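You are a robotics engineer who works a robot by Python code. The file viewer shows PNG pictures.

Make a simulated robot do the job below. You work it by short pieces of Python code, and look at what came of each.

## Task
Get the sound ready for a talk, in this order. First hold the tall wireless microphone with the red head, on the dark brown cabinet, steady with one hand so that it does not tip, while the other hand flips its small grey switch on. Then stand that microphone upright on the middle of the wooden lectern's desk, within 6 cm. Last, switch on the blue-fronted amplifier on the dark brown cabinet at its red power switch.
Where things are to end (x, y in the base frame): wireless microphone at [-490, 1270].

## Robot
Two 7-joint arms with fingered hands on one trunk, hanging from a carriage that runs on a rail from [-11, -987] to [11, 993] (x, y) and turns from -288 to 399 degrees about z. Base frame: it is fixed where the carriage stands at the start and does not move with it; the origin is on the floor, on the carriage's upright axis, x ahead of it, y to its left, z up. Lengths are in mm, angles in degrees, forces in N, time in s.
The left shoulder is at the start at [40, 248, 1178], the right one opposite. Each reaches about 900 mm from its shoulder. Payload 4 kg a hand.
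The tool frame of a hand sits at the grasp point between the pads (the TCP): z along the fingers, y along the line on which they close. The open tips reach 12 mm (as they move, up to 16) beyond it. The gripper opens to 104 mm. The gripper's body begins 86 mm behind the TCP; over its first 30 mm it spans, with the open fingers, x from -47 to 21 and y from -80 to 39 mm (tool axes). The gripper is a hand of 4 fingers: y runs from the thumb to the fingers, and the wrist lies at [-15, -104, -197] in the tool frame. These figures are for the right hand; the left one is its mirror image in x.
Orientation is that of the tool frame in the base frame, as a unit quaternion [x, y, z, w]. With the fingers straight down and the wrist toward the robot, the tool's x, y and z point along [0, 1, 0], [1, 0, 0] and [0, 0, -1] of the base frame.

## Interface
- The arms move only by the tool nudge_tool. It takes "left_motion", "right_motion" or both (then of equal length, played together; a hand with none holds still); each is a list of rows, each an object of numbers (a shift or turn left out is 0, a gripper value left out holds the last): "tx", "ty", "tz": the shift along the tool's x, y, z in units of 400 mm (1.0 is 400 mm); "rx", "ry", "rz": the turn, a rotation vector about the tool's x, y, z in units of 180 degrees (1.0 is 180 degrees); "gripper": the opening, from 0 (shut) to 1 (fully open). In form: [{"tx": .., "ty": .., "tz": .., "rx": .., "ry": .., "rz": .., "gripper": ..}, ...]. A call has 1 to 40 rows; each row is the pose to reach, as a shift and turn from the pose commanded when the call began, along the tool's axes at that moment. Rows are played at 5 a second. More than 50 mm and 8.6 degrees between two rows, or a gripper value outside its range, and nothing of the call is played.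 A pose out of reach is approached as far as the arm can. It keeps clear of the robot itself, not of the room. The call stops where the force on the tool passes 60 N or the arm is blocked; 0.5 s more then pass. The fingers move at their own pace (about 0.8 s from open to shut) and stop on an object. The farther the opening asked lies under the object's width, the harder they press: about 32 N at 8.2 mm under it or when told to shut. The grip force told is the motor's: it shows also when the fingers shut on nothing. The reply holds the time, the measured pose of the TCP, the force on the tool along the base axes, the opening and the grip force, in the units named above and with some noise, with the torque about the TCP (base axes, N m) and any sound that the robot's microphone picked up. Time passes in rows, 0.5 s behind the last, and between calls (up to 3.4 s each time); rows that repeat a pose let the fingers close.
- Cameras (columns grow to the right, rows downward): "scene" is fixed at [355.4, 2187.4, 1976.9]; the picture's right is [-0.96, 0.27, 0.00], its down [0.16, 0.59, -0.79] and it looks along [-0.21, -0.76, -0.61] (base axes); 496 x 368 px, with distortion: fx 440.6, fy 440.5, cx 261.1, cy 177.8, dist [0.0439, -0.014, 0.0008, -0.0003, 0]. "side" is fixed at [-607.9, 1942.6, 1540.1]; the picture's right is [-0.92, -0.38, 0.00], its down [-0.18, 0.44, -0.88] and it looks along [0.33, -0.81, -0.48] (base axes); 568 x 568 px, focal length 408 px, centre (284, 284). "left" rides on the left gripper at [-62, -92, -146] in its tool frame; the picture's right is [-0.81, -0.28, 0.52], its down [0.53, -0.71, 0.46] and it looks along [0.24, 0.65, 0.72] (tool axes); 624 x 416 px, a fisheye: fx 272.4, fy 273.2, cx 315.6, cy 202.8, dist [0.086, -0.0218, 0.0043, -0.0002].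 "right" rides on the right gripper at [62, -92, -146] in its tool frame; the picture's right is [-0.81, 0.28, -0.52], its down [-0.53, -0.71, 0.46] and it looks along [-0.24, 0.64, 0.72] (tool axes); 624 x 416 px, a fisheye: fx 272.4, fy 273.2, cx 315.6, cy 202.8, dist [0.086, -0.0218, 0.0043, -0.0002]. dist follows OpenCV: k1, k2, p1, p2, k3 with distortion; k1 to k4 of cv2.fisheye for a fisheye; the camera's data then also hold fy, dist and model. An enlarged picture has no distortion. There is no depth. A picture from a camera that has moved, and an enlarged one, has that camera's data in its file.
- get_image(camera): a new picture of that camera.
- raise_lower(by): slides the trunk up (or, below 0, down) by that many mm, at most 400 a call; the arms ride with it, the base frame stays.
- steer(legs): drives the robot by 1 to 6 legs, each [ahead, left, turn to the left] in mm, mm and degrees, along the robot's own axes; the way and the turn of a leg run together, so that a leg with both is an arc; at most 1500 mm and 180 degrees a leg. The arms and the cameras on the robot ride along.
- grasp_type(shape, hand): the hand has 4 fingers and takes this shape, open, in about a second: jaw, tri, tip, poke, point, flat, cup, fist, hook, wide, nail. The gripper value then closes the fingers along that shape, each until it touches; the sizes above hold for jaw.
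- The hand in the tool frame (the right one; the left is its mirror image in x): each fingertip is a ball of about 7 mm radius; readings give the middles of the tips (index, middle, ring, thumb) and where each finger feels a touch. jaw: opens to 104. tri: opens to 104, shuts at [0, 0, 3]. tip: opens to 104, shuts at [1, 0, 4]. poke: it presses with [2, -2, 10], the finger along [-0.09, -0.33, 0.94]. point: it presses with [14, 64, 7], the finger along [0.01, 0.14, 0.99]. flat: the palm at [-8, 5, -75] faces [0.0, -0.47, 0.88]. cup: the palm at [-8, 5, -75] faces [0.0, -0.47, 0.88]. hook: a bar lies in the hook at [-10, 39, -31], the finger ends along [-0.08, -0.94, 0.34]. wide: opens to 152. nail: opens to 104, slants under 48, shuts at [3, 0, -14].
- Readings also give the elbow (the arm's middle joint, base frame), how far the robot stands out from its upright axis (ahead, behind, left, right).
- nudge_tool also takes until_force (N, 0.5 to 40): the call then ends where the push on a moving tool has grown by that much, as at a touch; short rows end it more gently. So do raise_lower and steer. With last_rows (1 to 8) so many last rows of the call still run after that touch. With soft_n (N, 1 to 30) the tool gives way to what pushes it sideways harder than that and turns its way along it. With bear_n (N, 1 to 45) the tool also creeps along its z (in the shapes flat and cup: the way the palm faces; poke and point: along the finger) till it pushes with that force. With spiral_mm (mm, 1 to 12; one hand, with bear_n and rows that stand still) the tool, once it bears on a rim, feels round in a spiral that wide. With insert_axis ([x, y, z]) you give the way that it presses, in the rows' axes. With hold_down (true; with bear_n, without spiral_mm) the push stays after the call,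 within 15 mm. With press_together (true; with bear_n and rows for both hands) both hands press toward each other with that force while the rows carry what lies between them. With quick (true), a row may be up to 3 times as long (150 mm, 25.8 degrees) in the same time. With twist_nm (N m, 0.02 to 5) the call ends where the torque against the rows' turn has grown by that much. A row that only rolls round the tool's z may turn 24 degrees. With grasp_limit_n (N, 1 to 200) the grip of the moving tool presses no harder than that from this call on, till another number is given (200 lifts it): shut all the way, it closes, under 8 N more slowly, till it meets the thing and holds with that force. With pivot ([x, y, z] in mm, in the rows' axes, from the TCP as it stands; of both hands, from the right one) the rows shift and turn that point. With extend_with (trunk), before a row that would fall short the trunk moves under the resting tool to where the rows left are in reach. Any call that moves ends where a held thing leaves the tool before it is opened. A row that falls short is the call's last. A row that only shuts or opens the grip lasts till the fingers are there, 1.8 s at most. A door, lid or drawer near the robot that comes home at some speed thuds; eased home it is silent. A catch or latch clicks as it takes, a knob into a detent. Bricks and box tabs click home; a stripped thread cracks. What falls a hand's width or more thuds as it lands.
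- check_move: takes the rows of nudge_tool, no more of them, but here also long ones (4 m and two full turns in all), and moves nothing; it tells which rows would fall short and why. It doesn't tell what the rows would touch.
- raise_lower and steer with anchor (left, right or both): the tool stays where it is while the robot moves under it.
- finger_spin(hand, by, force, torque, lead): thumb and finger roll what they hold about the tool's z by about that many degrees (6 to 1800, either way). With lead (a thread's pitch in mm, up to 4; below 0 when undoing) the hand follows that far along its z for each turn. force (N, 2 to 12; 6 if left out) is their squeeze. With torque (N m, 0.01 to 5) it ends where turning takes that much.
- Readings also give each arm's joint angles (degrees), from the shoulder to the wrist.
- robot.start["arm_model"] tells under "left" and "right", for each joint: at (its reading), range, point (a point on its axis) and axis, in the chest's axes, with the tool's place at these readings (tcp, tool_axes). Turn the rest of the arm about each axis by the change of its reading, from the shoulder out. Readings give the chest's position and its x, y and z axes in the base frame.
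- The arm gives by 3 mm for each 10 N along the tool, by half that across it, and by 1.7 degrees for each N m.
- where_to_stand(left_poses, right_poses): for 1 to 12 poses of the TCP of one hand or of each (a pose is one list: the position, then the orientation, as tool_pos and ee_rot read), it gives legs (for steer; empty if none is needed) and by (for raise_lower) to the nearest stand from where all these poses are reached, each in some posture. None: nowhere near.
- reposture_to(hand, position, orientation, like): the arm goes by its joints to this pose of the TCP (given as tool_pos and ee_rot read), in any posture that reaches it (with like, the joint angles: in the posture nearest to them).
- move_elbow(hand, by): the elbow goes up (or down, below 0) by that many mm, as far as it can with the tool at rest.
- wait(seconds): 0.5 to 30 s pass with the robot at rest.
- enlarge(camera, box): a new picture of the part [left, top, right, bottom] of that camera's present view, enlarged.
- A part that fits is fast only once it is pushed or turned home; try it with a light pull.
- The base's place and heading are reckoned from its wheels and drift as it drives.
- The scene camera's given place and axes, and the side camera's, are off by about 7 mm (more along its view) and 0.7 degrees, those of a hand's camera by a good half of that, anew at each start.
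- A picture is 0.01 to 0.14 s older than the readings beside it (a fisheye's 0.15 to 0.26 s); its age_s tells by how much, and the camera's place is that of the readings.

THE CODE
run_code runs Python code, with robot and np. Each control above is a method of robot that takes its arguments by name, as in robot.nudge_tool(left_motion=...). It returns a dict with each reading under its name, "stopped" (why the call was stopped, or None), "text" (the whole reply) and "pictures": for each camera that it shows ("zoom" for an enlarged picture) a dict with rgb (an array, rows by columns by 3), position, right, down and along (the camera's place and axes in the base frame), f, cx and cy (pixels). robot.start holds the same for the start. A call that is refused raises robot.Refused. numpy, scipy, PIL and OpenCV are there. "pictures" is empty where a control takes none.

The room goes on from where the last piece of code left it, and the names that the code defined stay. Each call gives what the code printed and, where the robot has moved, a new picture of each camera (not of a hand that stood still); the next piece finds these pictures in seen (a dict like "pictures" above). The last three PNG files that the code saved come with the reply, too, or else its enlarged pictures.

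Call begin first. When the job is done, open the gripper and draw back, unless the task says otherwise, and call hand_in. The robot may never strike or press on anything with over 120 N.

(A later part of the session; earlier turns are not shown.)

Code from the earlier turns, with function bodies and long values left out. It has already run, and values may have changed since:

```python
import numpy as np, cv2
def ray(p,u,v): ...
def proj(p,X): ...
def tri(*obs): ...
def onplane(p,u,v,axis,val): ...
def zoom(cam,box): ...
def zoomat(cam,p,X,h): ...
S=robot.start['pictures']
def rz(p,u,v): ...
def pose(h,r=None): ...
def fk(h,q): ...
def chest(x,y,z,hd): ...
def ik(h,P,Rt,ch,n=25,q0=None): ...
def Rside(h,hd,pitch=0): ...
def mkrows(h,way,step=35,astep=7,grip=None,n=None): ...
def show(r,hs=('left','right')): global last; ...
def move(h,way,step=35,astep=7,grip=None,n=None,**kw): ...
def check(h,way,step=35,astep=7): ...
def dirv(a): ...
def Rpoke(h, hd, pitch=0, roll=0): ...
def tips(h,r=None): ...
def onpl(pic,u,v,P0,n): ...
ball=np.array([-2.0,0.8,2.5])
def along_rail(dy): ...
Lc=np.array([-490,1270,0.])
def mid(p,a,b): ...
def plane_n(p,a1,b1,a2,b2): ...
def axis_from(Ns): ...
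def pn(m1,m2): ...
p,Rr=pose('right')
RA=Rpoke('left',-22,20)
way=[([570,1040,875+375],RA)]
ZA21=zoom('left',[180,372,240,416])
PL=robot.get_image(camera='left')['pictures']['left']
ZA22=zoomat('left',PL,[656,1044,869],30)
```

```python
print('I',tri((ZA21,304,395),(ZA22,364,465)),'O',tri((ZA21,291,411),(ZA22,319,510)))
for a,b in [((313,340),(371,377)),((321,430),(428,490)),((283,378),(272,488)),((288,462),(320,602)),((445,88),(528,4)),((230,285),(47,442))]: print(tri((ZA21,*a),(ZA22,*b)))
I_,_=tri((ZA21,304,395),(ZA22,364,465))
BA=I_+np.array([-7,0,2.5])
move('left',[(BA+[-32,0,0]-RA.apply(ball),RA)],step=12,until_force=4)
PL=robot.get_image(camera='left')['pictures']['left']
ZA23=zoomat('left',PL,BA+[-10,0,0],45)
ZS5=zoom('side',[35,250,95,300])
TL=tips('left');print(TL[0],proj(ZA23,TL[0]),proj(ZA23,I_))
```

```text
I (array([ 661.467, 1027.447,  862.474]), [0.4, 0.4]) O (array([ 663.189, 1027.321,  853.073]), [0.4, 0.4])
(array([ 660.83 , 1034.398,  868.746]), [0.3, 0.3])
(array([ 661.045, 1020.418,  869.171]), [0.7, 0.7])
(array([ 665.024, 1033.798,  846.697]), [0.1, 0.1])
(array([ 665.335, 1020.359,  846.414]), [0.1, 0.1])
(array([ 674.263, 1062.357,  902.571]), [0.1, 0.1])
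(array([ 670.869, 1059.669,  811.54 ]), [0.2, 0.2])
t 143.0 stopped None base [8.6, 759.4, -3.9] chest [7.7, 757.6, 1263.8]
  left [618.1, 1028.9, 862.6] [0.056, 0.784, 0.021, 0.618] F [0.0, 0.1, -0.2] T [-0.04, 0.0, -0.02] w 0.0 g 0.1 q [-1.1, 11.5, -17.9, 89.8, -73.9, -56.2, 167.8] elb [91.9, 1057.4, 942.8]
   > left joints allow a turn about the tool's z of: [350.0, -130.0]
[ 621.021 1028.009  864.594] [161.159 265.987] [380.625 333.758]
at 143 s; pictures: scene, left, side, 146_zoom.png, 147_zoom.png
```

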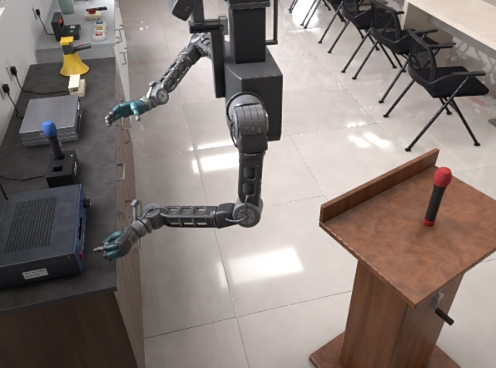

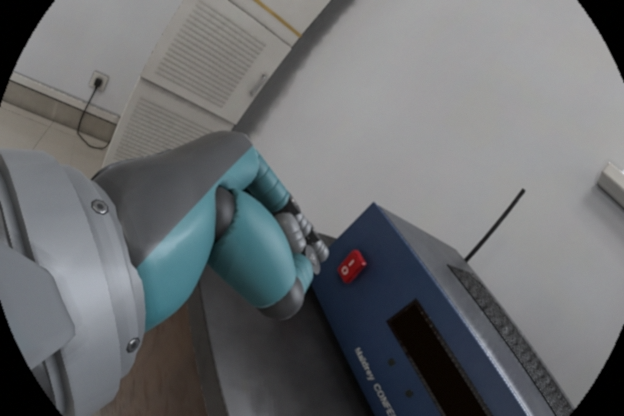

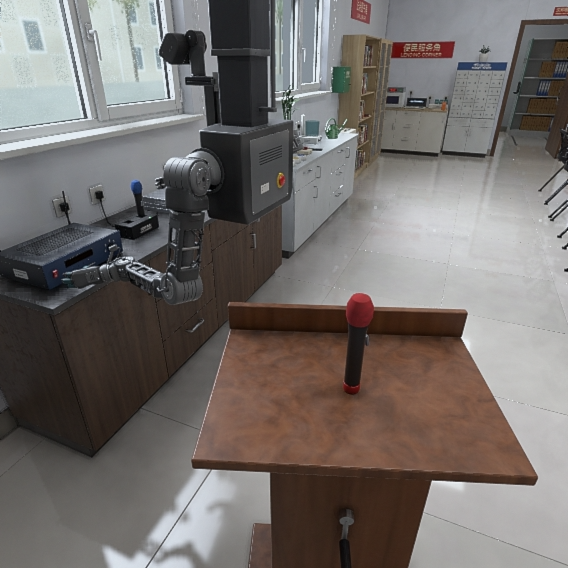

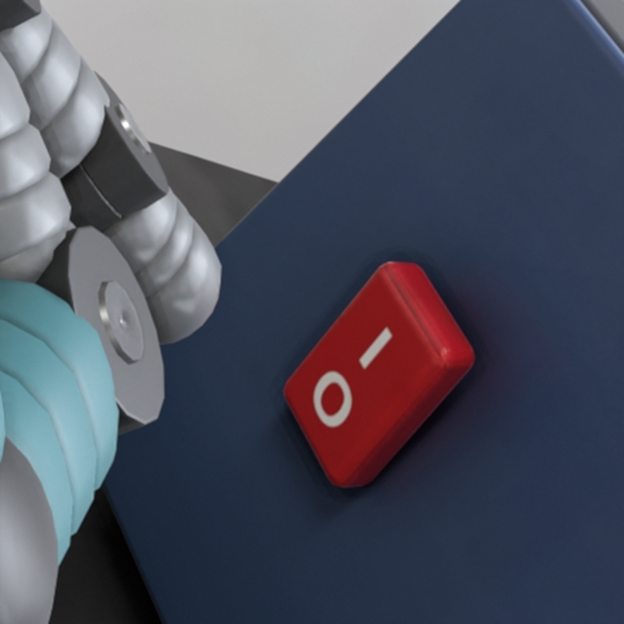

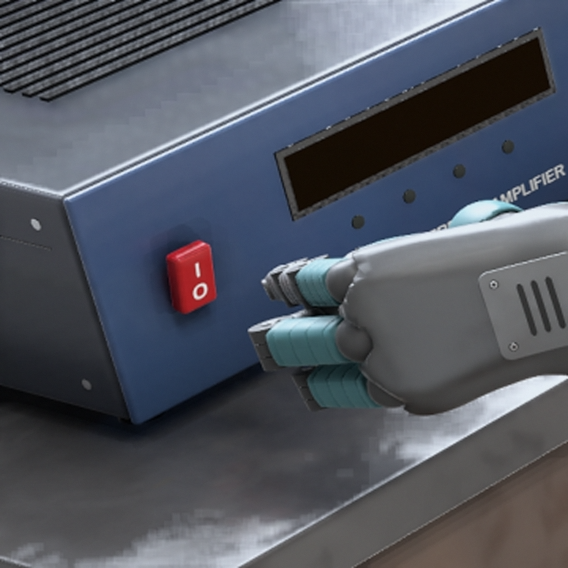

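```python
I2,e=tri((ZA21,304,395),(ZA22,364,465),(ZA23,376,348));print(I2,e)
BA=np.array([I2[0]-7,1027.8,864.0])
check('left',[(BA+[10,0,0]-RA.apply(ball),RA)],step=5)
move('left',[(BA+[-9,0,0]-RA.apply(ball),RA)],step=5,until_force=4)
PL=robot.get_image(camera='left')['pictures']['left']
ZA24=zoomat('left',PL,BA+[-3,0,0],40)
ZC6=zoom('scene',[68,238,118,278])
ZS6=zoom('side',[42,256,82,292])
TL=tips('left');print(TL[0],proj(ZA24,TL[0]),proj(ZA24,I2))
```

```text
[ 662.559 1027.593  860.942] [0.3, 0.9, 0.7]
every row is in reach
left fingertips at the last pose, as now bent (base frame): [[667.0, 1025.0, 864.0], [616.0, 1024.0, 864.0], [604.0, 1023.0, 850.0], [625.0, 1023.0, 877.0]]
t 144.7 stopped None base [8.6, 759.4, -3.9] chest [7.8, 757.5, 1263.8]
  left [644.1, 1026.5, 860.8] [0.053, 0.786, 0.017, 0.616] F [-0.3, 0.5, 0.3] T [-0.01, -0.01, 0.03] w 0.0 g 0.1 q [3.2, 10.1, -17.8, 85.0, -73.4, -55.2, 167.9] elb [114.8, 1044.5, 946.1]
   > left joints allow a turn about the tool's z of: [350.0, -130.0]
[ 647.033 1025.629  862.785] [271.514 319.719] [359.611 340.298]
at 145 s; pictures: scene, left, side, 152_zoom.png, 153_zoom.png, 154_zoom.png
```

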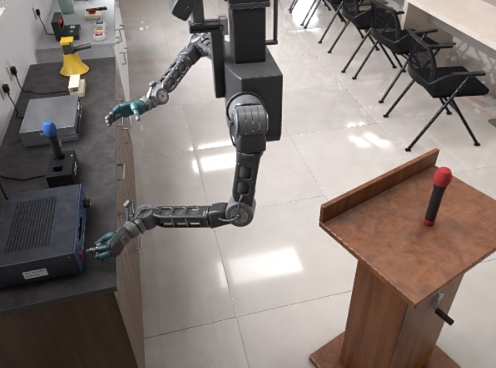

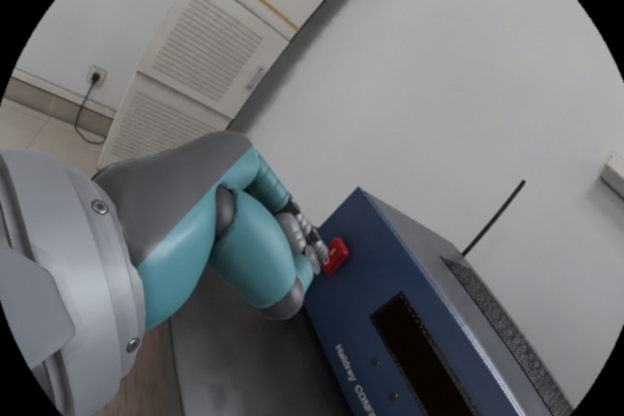

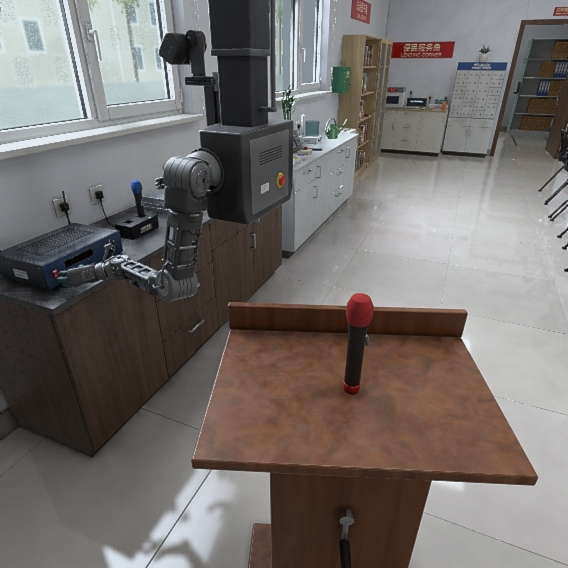

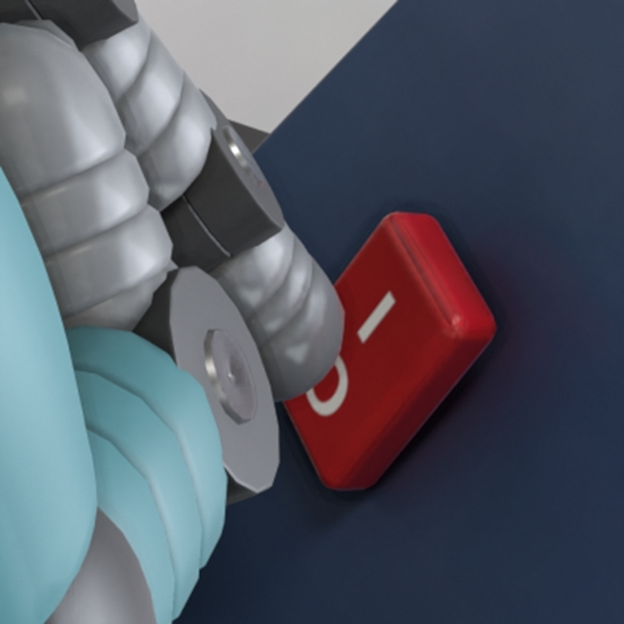

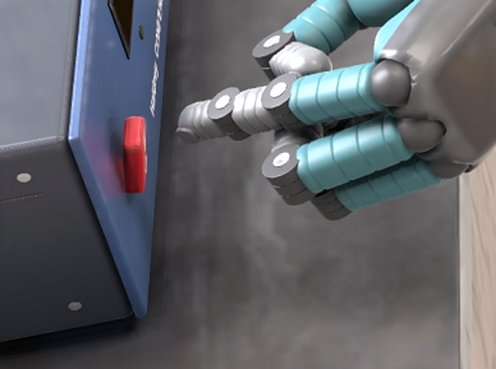

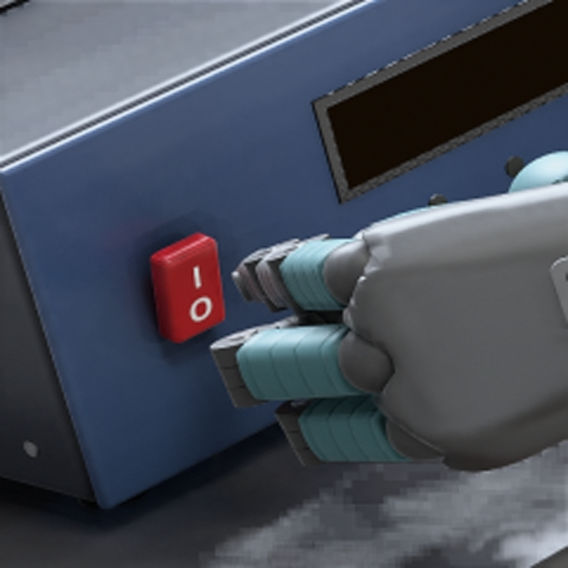

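```python
Ia,e1=tri((ZA24,377,317),(ZS6,198,277),(ZC6,146,152));Ta,e2=tri((ZA24,286,336),(ZS6,256,277),(ZC6,196,121))
print(Ia,e1,Ta,e2,Ta-Ia)
# differential, per camera
rowsA=[];bA=[]
for P_,a,b in [(ZA24,(377,317),(286,336)),(ZS6,(198,277),(256,277)),(ZC6,(146,152),(196,121))]:
    J=np.array([(proj(P_,I2+d)-proj(P_,I2-d))/2 for d in np.eye(3)]).T
    s=np.linalg.norm(J)/1.414
    rowsA.append(J/s);bA.append((np.array(b)-np.array(a))/s)
d,res,_,_=np.linalg.lstsq(np.vstack(rowsA),np.concatenate(bA),rcond=None);print('tip - I',d,res)
```

```text
[ 663.592 1033.204  859.94 ] [4.2, 3.0, 4.5] [ 646.292 1027.33   861.715] [3.8, 5.3, 5.3] [-17.301  -5.874   1.776]
tip - I [-17.48   -5.701   1.82 ] [13.23]
at 145 s; pictures: none, as the robot has not moved
```

```python
p,Rr=pose('left')
move('left',[(p+[2,5,1.5],Rr)],n=4)
ZA25=zoomat('left',PL,BA+[-3,0,0],40)
ZC7=zoom('scene',[68,238,118,278])
ZS7=zoom('side',[42,256,82,292])
```

```text
t 146.0 stopped None base [8.6, 759.4, -3.9] chest [7.8, 757.6, 1263.8]
  left [646.9, 1031.1, 865.0] [0.053, 0.786, 0.018, 0.616] F [0.2, 0.5, -0.6] T [-0.01, -0.01, 0.0] w 0.0 g 0.1 q [3.4, 10.6, -17.3, 85.1, -72.8, -54.7, 167.5] elb [118.1, 1052.0, 945.3]
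   > left joints allow a turn about the tool's z of: [350.0, -130.0]
at 146 s; pictures: scene, left, side, 157_zoom.png, 158_zoom.png, 159_zoom.png
```

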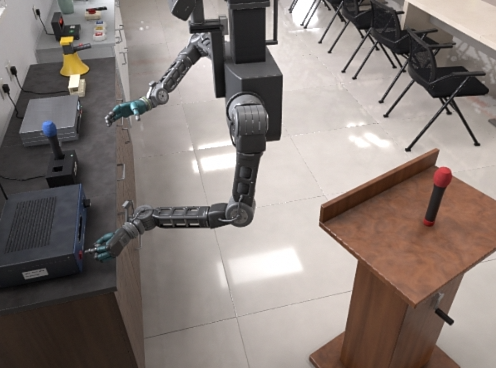

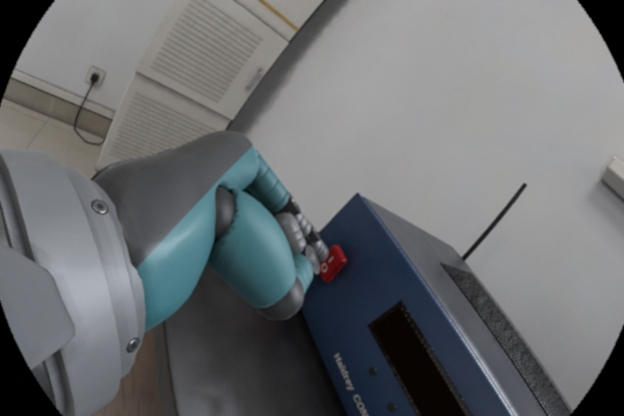

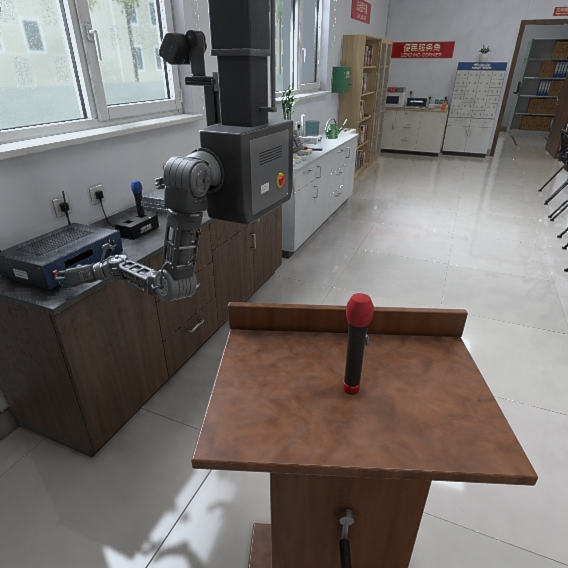

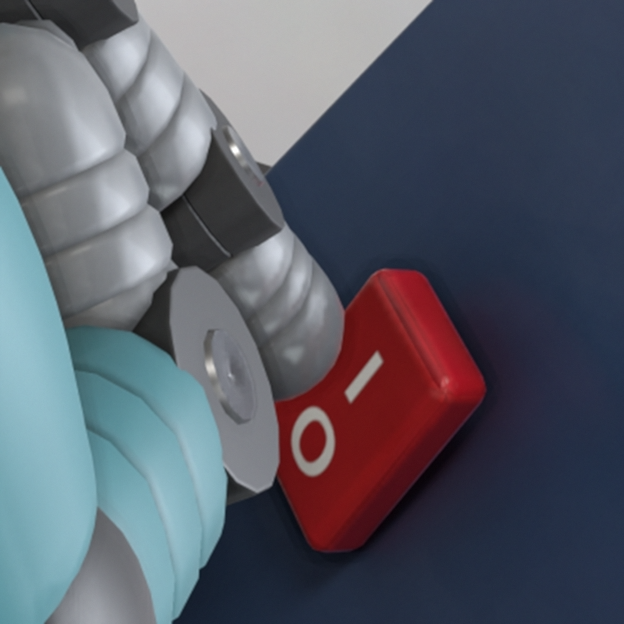

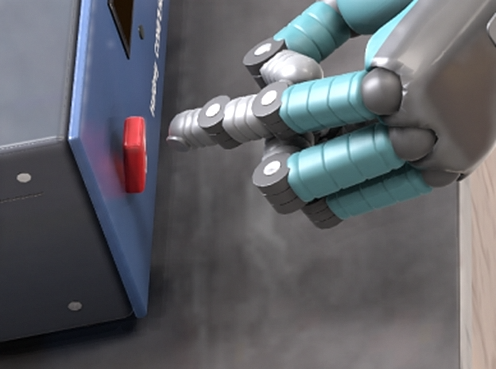

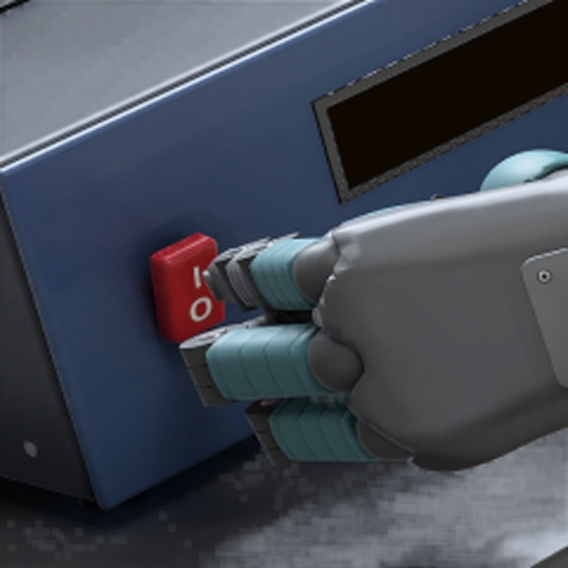

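```python
p,Rr=pose('left')
r=move('left',[(p+[3,0.5,-2],Rr),(p+[17,0.5,-2],Rr)],step=1.0,until_force=7)
ZS8=zoom('side',[30,240,130,300])
p,Rr=pose('left')
move('left',[(p+[-45,0,8],Rr)],step=10)
ZA26=zoom('left',[300,200,480,416])
```

```text
t 149.8 stopped stopped in row 17 (left hand): the force on the tool changed by as much as was asked; the commanded pose now lies on the row's line, as far along as the tool got base [8.6, 759.4, -4.0] chest [7.6, 757.7, 1263.7]
  left [657.1, 1031.1, 862.0] [0.053, 0.784, 0.019, 0.618] F [-1.6, 0.2, 0.1] T [0.0, 0.03, 0.01] w 0.0 g 0.1 q [5.4, 10.1, -17.3, 82.4, -73.2, -54.2, 168.3] elb [127.3, 1042.3, 946.5]
   > left_touch: [[-5.6, 3.2, 9.8], -, -, -]
   > left joints allow a turn about the tool's z of: [350.0, -130.0]
   > heard: click
   > stopped in row 17 (left hand): the force on the tool changed by as much as was asked; the commanded pose now lies on the row's line, as far along as the tool got
t 151.2 stopped None base [8.7, 759.4, -3.9] chest [7.6, 757.6, 1263.8]
  left [614.6, 1031.4, 869.2] [0.053, 0.786, 0.018, 0.616] F [-0.6, 0.0, 0.2] T [0.0, 0.0, 0.01] w 0.0 g 0.1 q [-2.5, 11.2, -16.8, 92.4, -72.9, -55.8, 165.8] elb [83.0, 1057.6, 942.7]
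   > left joints allow a turn about the tool's z of: [350.0, -120.0]
at 151 s; pictures: scene, left, side, 162_zoom.png, 164_zoom.png
```

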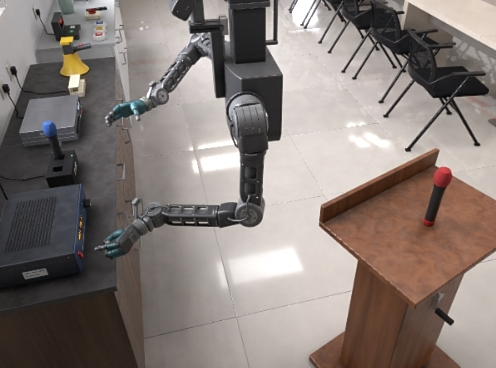

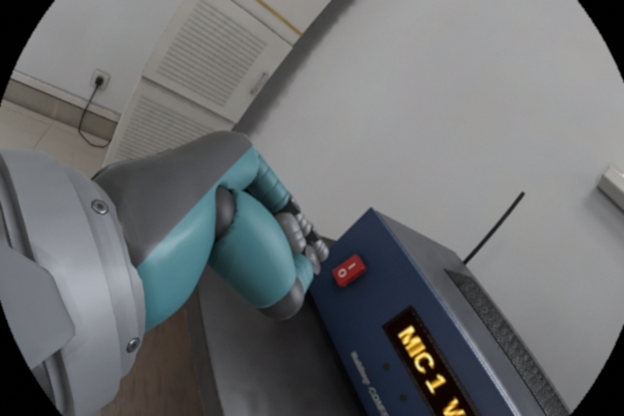

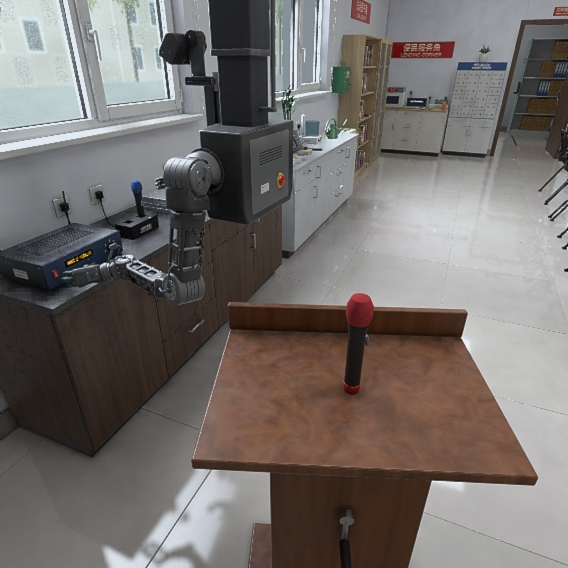

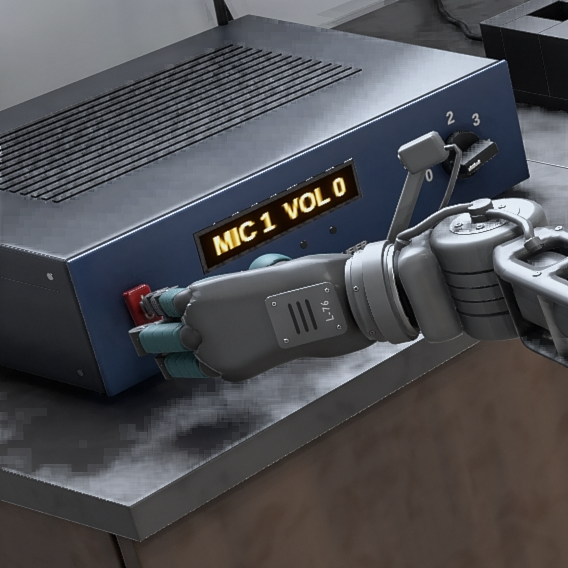

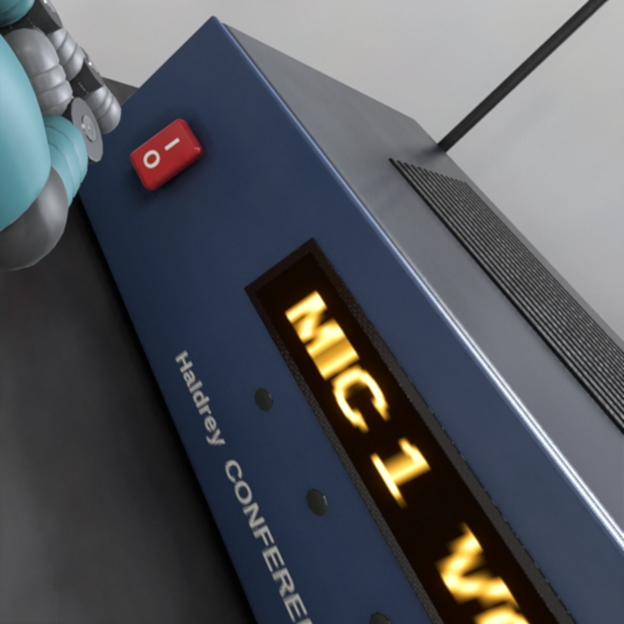

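```python
p,Rr=pose('left')
move('left',[(p+[-45,0,25],Rr)],step=20)
show(robot.raise_lower(by=230))
show(robot.grasp_type(shape='jaw',hand='left'),('left',))
show(robot.wait(seconds=2),())
ZF1=zoom('side',[0,170,250,310])
ZF2=zoomat('side',S['side'],Lc+[0,0,1035],65)
ZF3=zoomat('scene',S['scene'],Lc+[0,0,1035],45)
```

```text
t 152.3 stopped None base [8.6, 759.4, -3.9] chest [7.9, 757.6, 1263.8]
  left [570.7, 1028.1, 894.0] [0.053, 0.785, 0.018, 0.617] F [0.2, 0.3, 1.1] T [-0.03, 0.01, -0.01] w 0.0 g 0.0 q [-10.2, 12.0, -16.3, 103.8, -72.1, -57.8, 161.7] elb [43.8, 1062.5, 947.3]
   > left joints allow a turn about the tool's z of: [280.0, -110.0]
t 155.7 stopped None base [8.6, 759.4, -3.9] chest [8.2, 756.9, 1490.0]
  left [571.4, 1030.1, 1123.9] [0.053, 0.785, 0.018, 0.617] F [0.5, 0.6, 0.0] T [0.02, 0.0, 0.03] w 0.0 g 0.0 q [-10.1, 12.5, -16.6, 104.2, -71.6, -58.2, 161.5] elb [43.6, 1063.5, 1172.5]
  right [475.5, 576.3, 1329.9] [0.568, 0.447, 0.544, -0.426] F [-0.7, -0.1, -0.1] T [0.01, -0.02, -0.01] w 104.1 g 0.2 q [67.1, 80.3, -96.3, 127.6, 93.3, 19.8, 65.0] elb [86.3, 187.5, 1455.2]
t 156.6 stopped None base [8.6, 759.4, -3.9] chest [8.1, 756.9, 1490.1]
  left [571.4, 1030.2, 1124.0] [0.053, 0.785, 0.019, 0.617] F [-0.4, 0.2, -0.6] T [-0.02, 0.03, 0.02] w 92.0 g 0.1 q [-10.1, 12.5, -16.6, 104.2, -71.6, -58.2, 161.5] elb [43.6, 1063.5, 1172.5]
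t 158.6 stopped None base [8.6, 759.4, -3.9] chest [8.1, 756.9, 1490.1]
   > left_mean force: [-0.02, 0.07, -0.08]
   > right_mean force: [-0.01, 0.01, 0.01]
at 159 s; pictures: scene, right, left, side, 170_zoom.png, 171_zoom.png, 172_zoom.png
```

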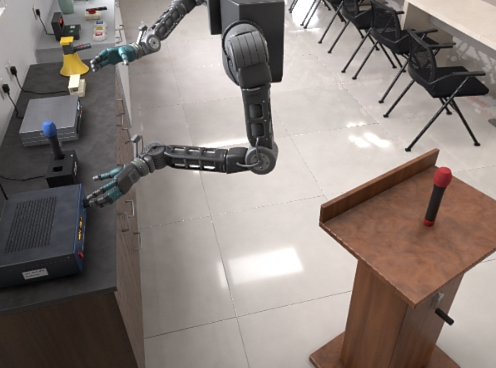

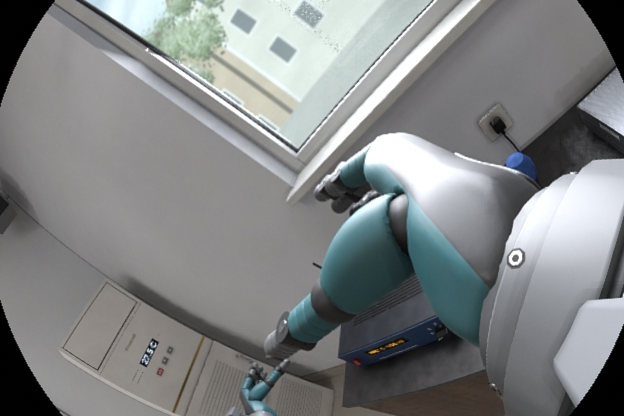

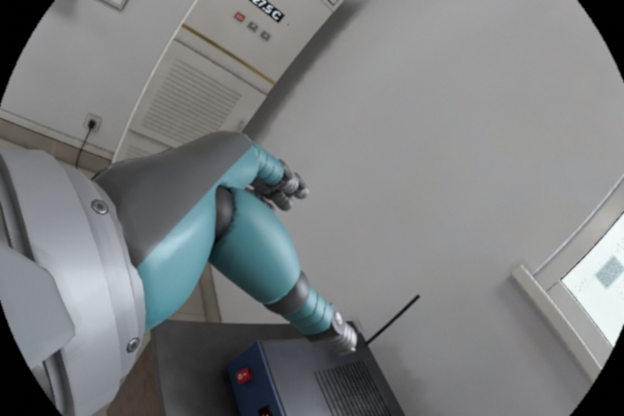

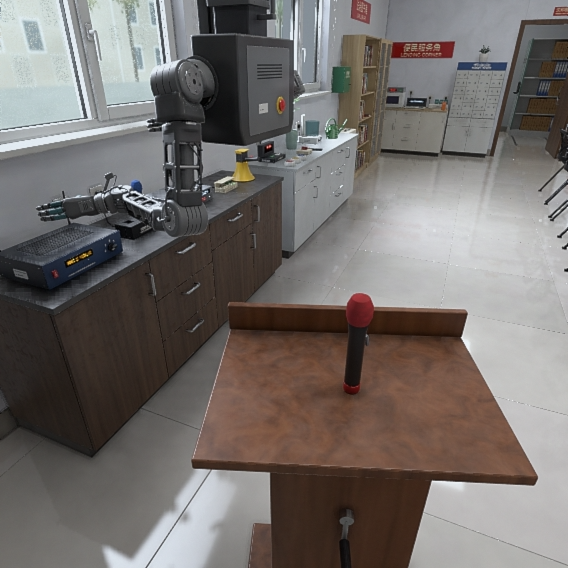

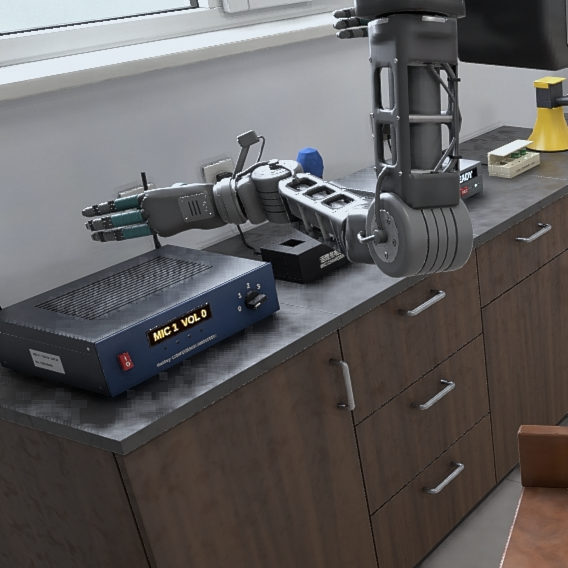

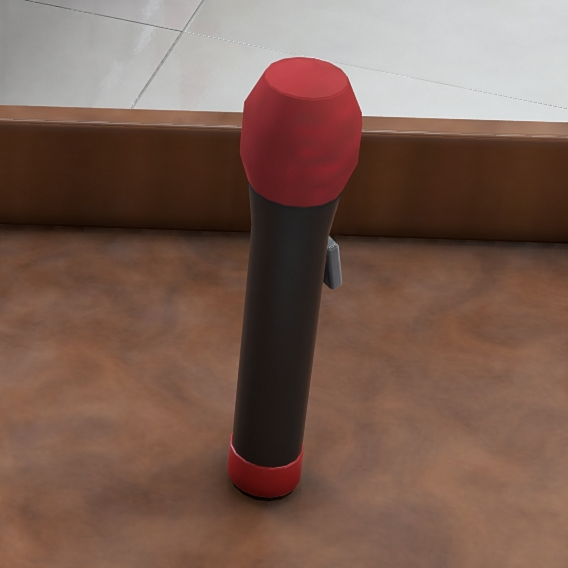

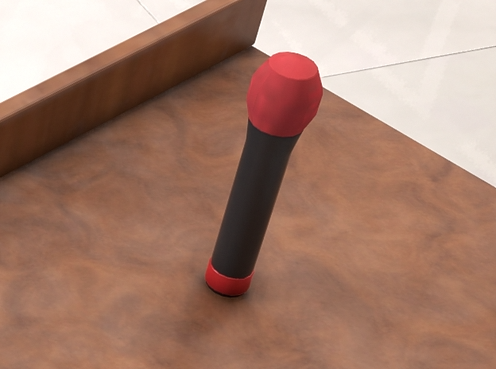

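Request:
hand_in()

```text
Handed in.
```

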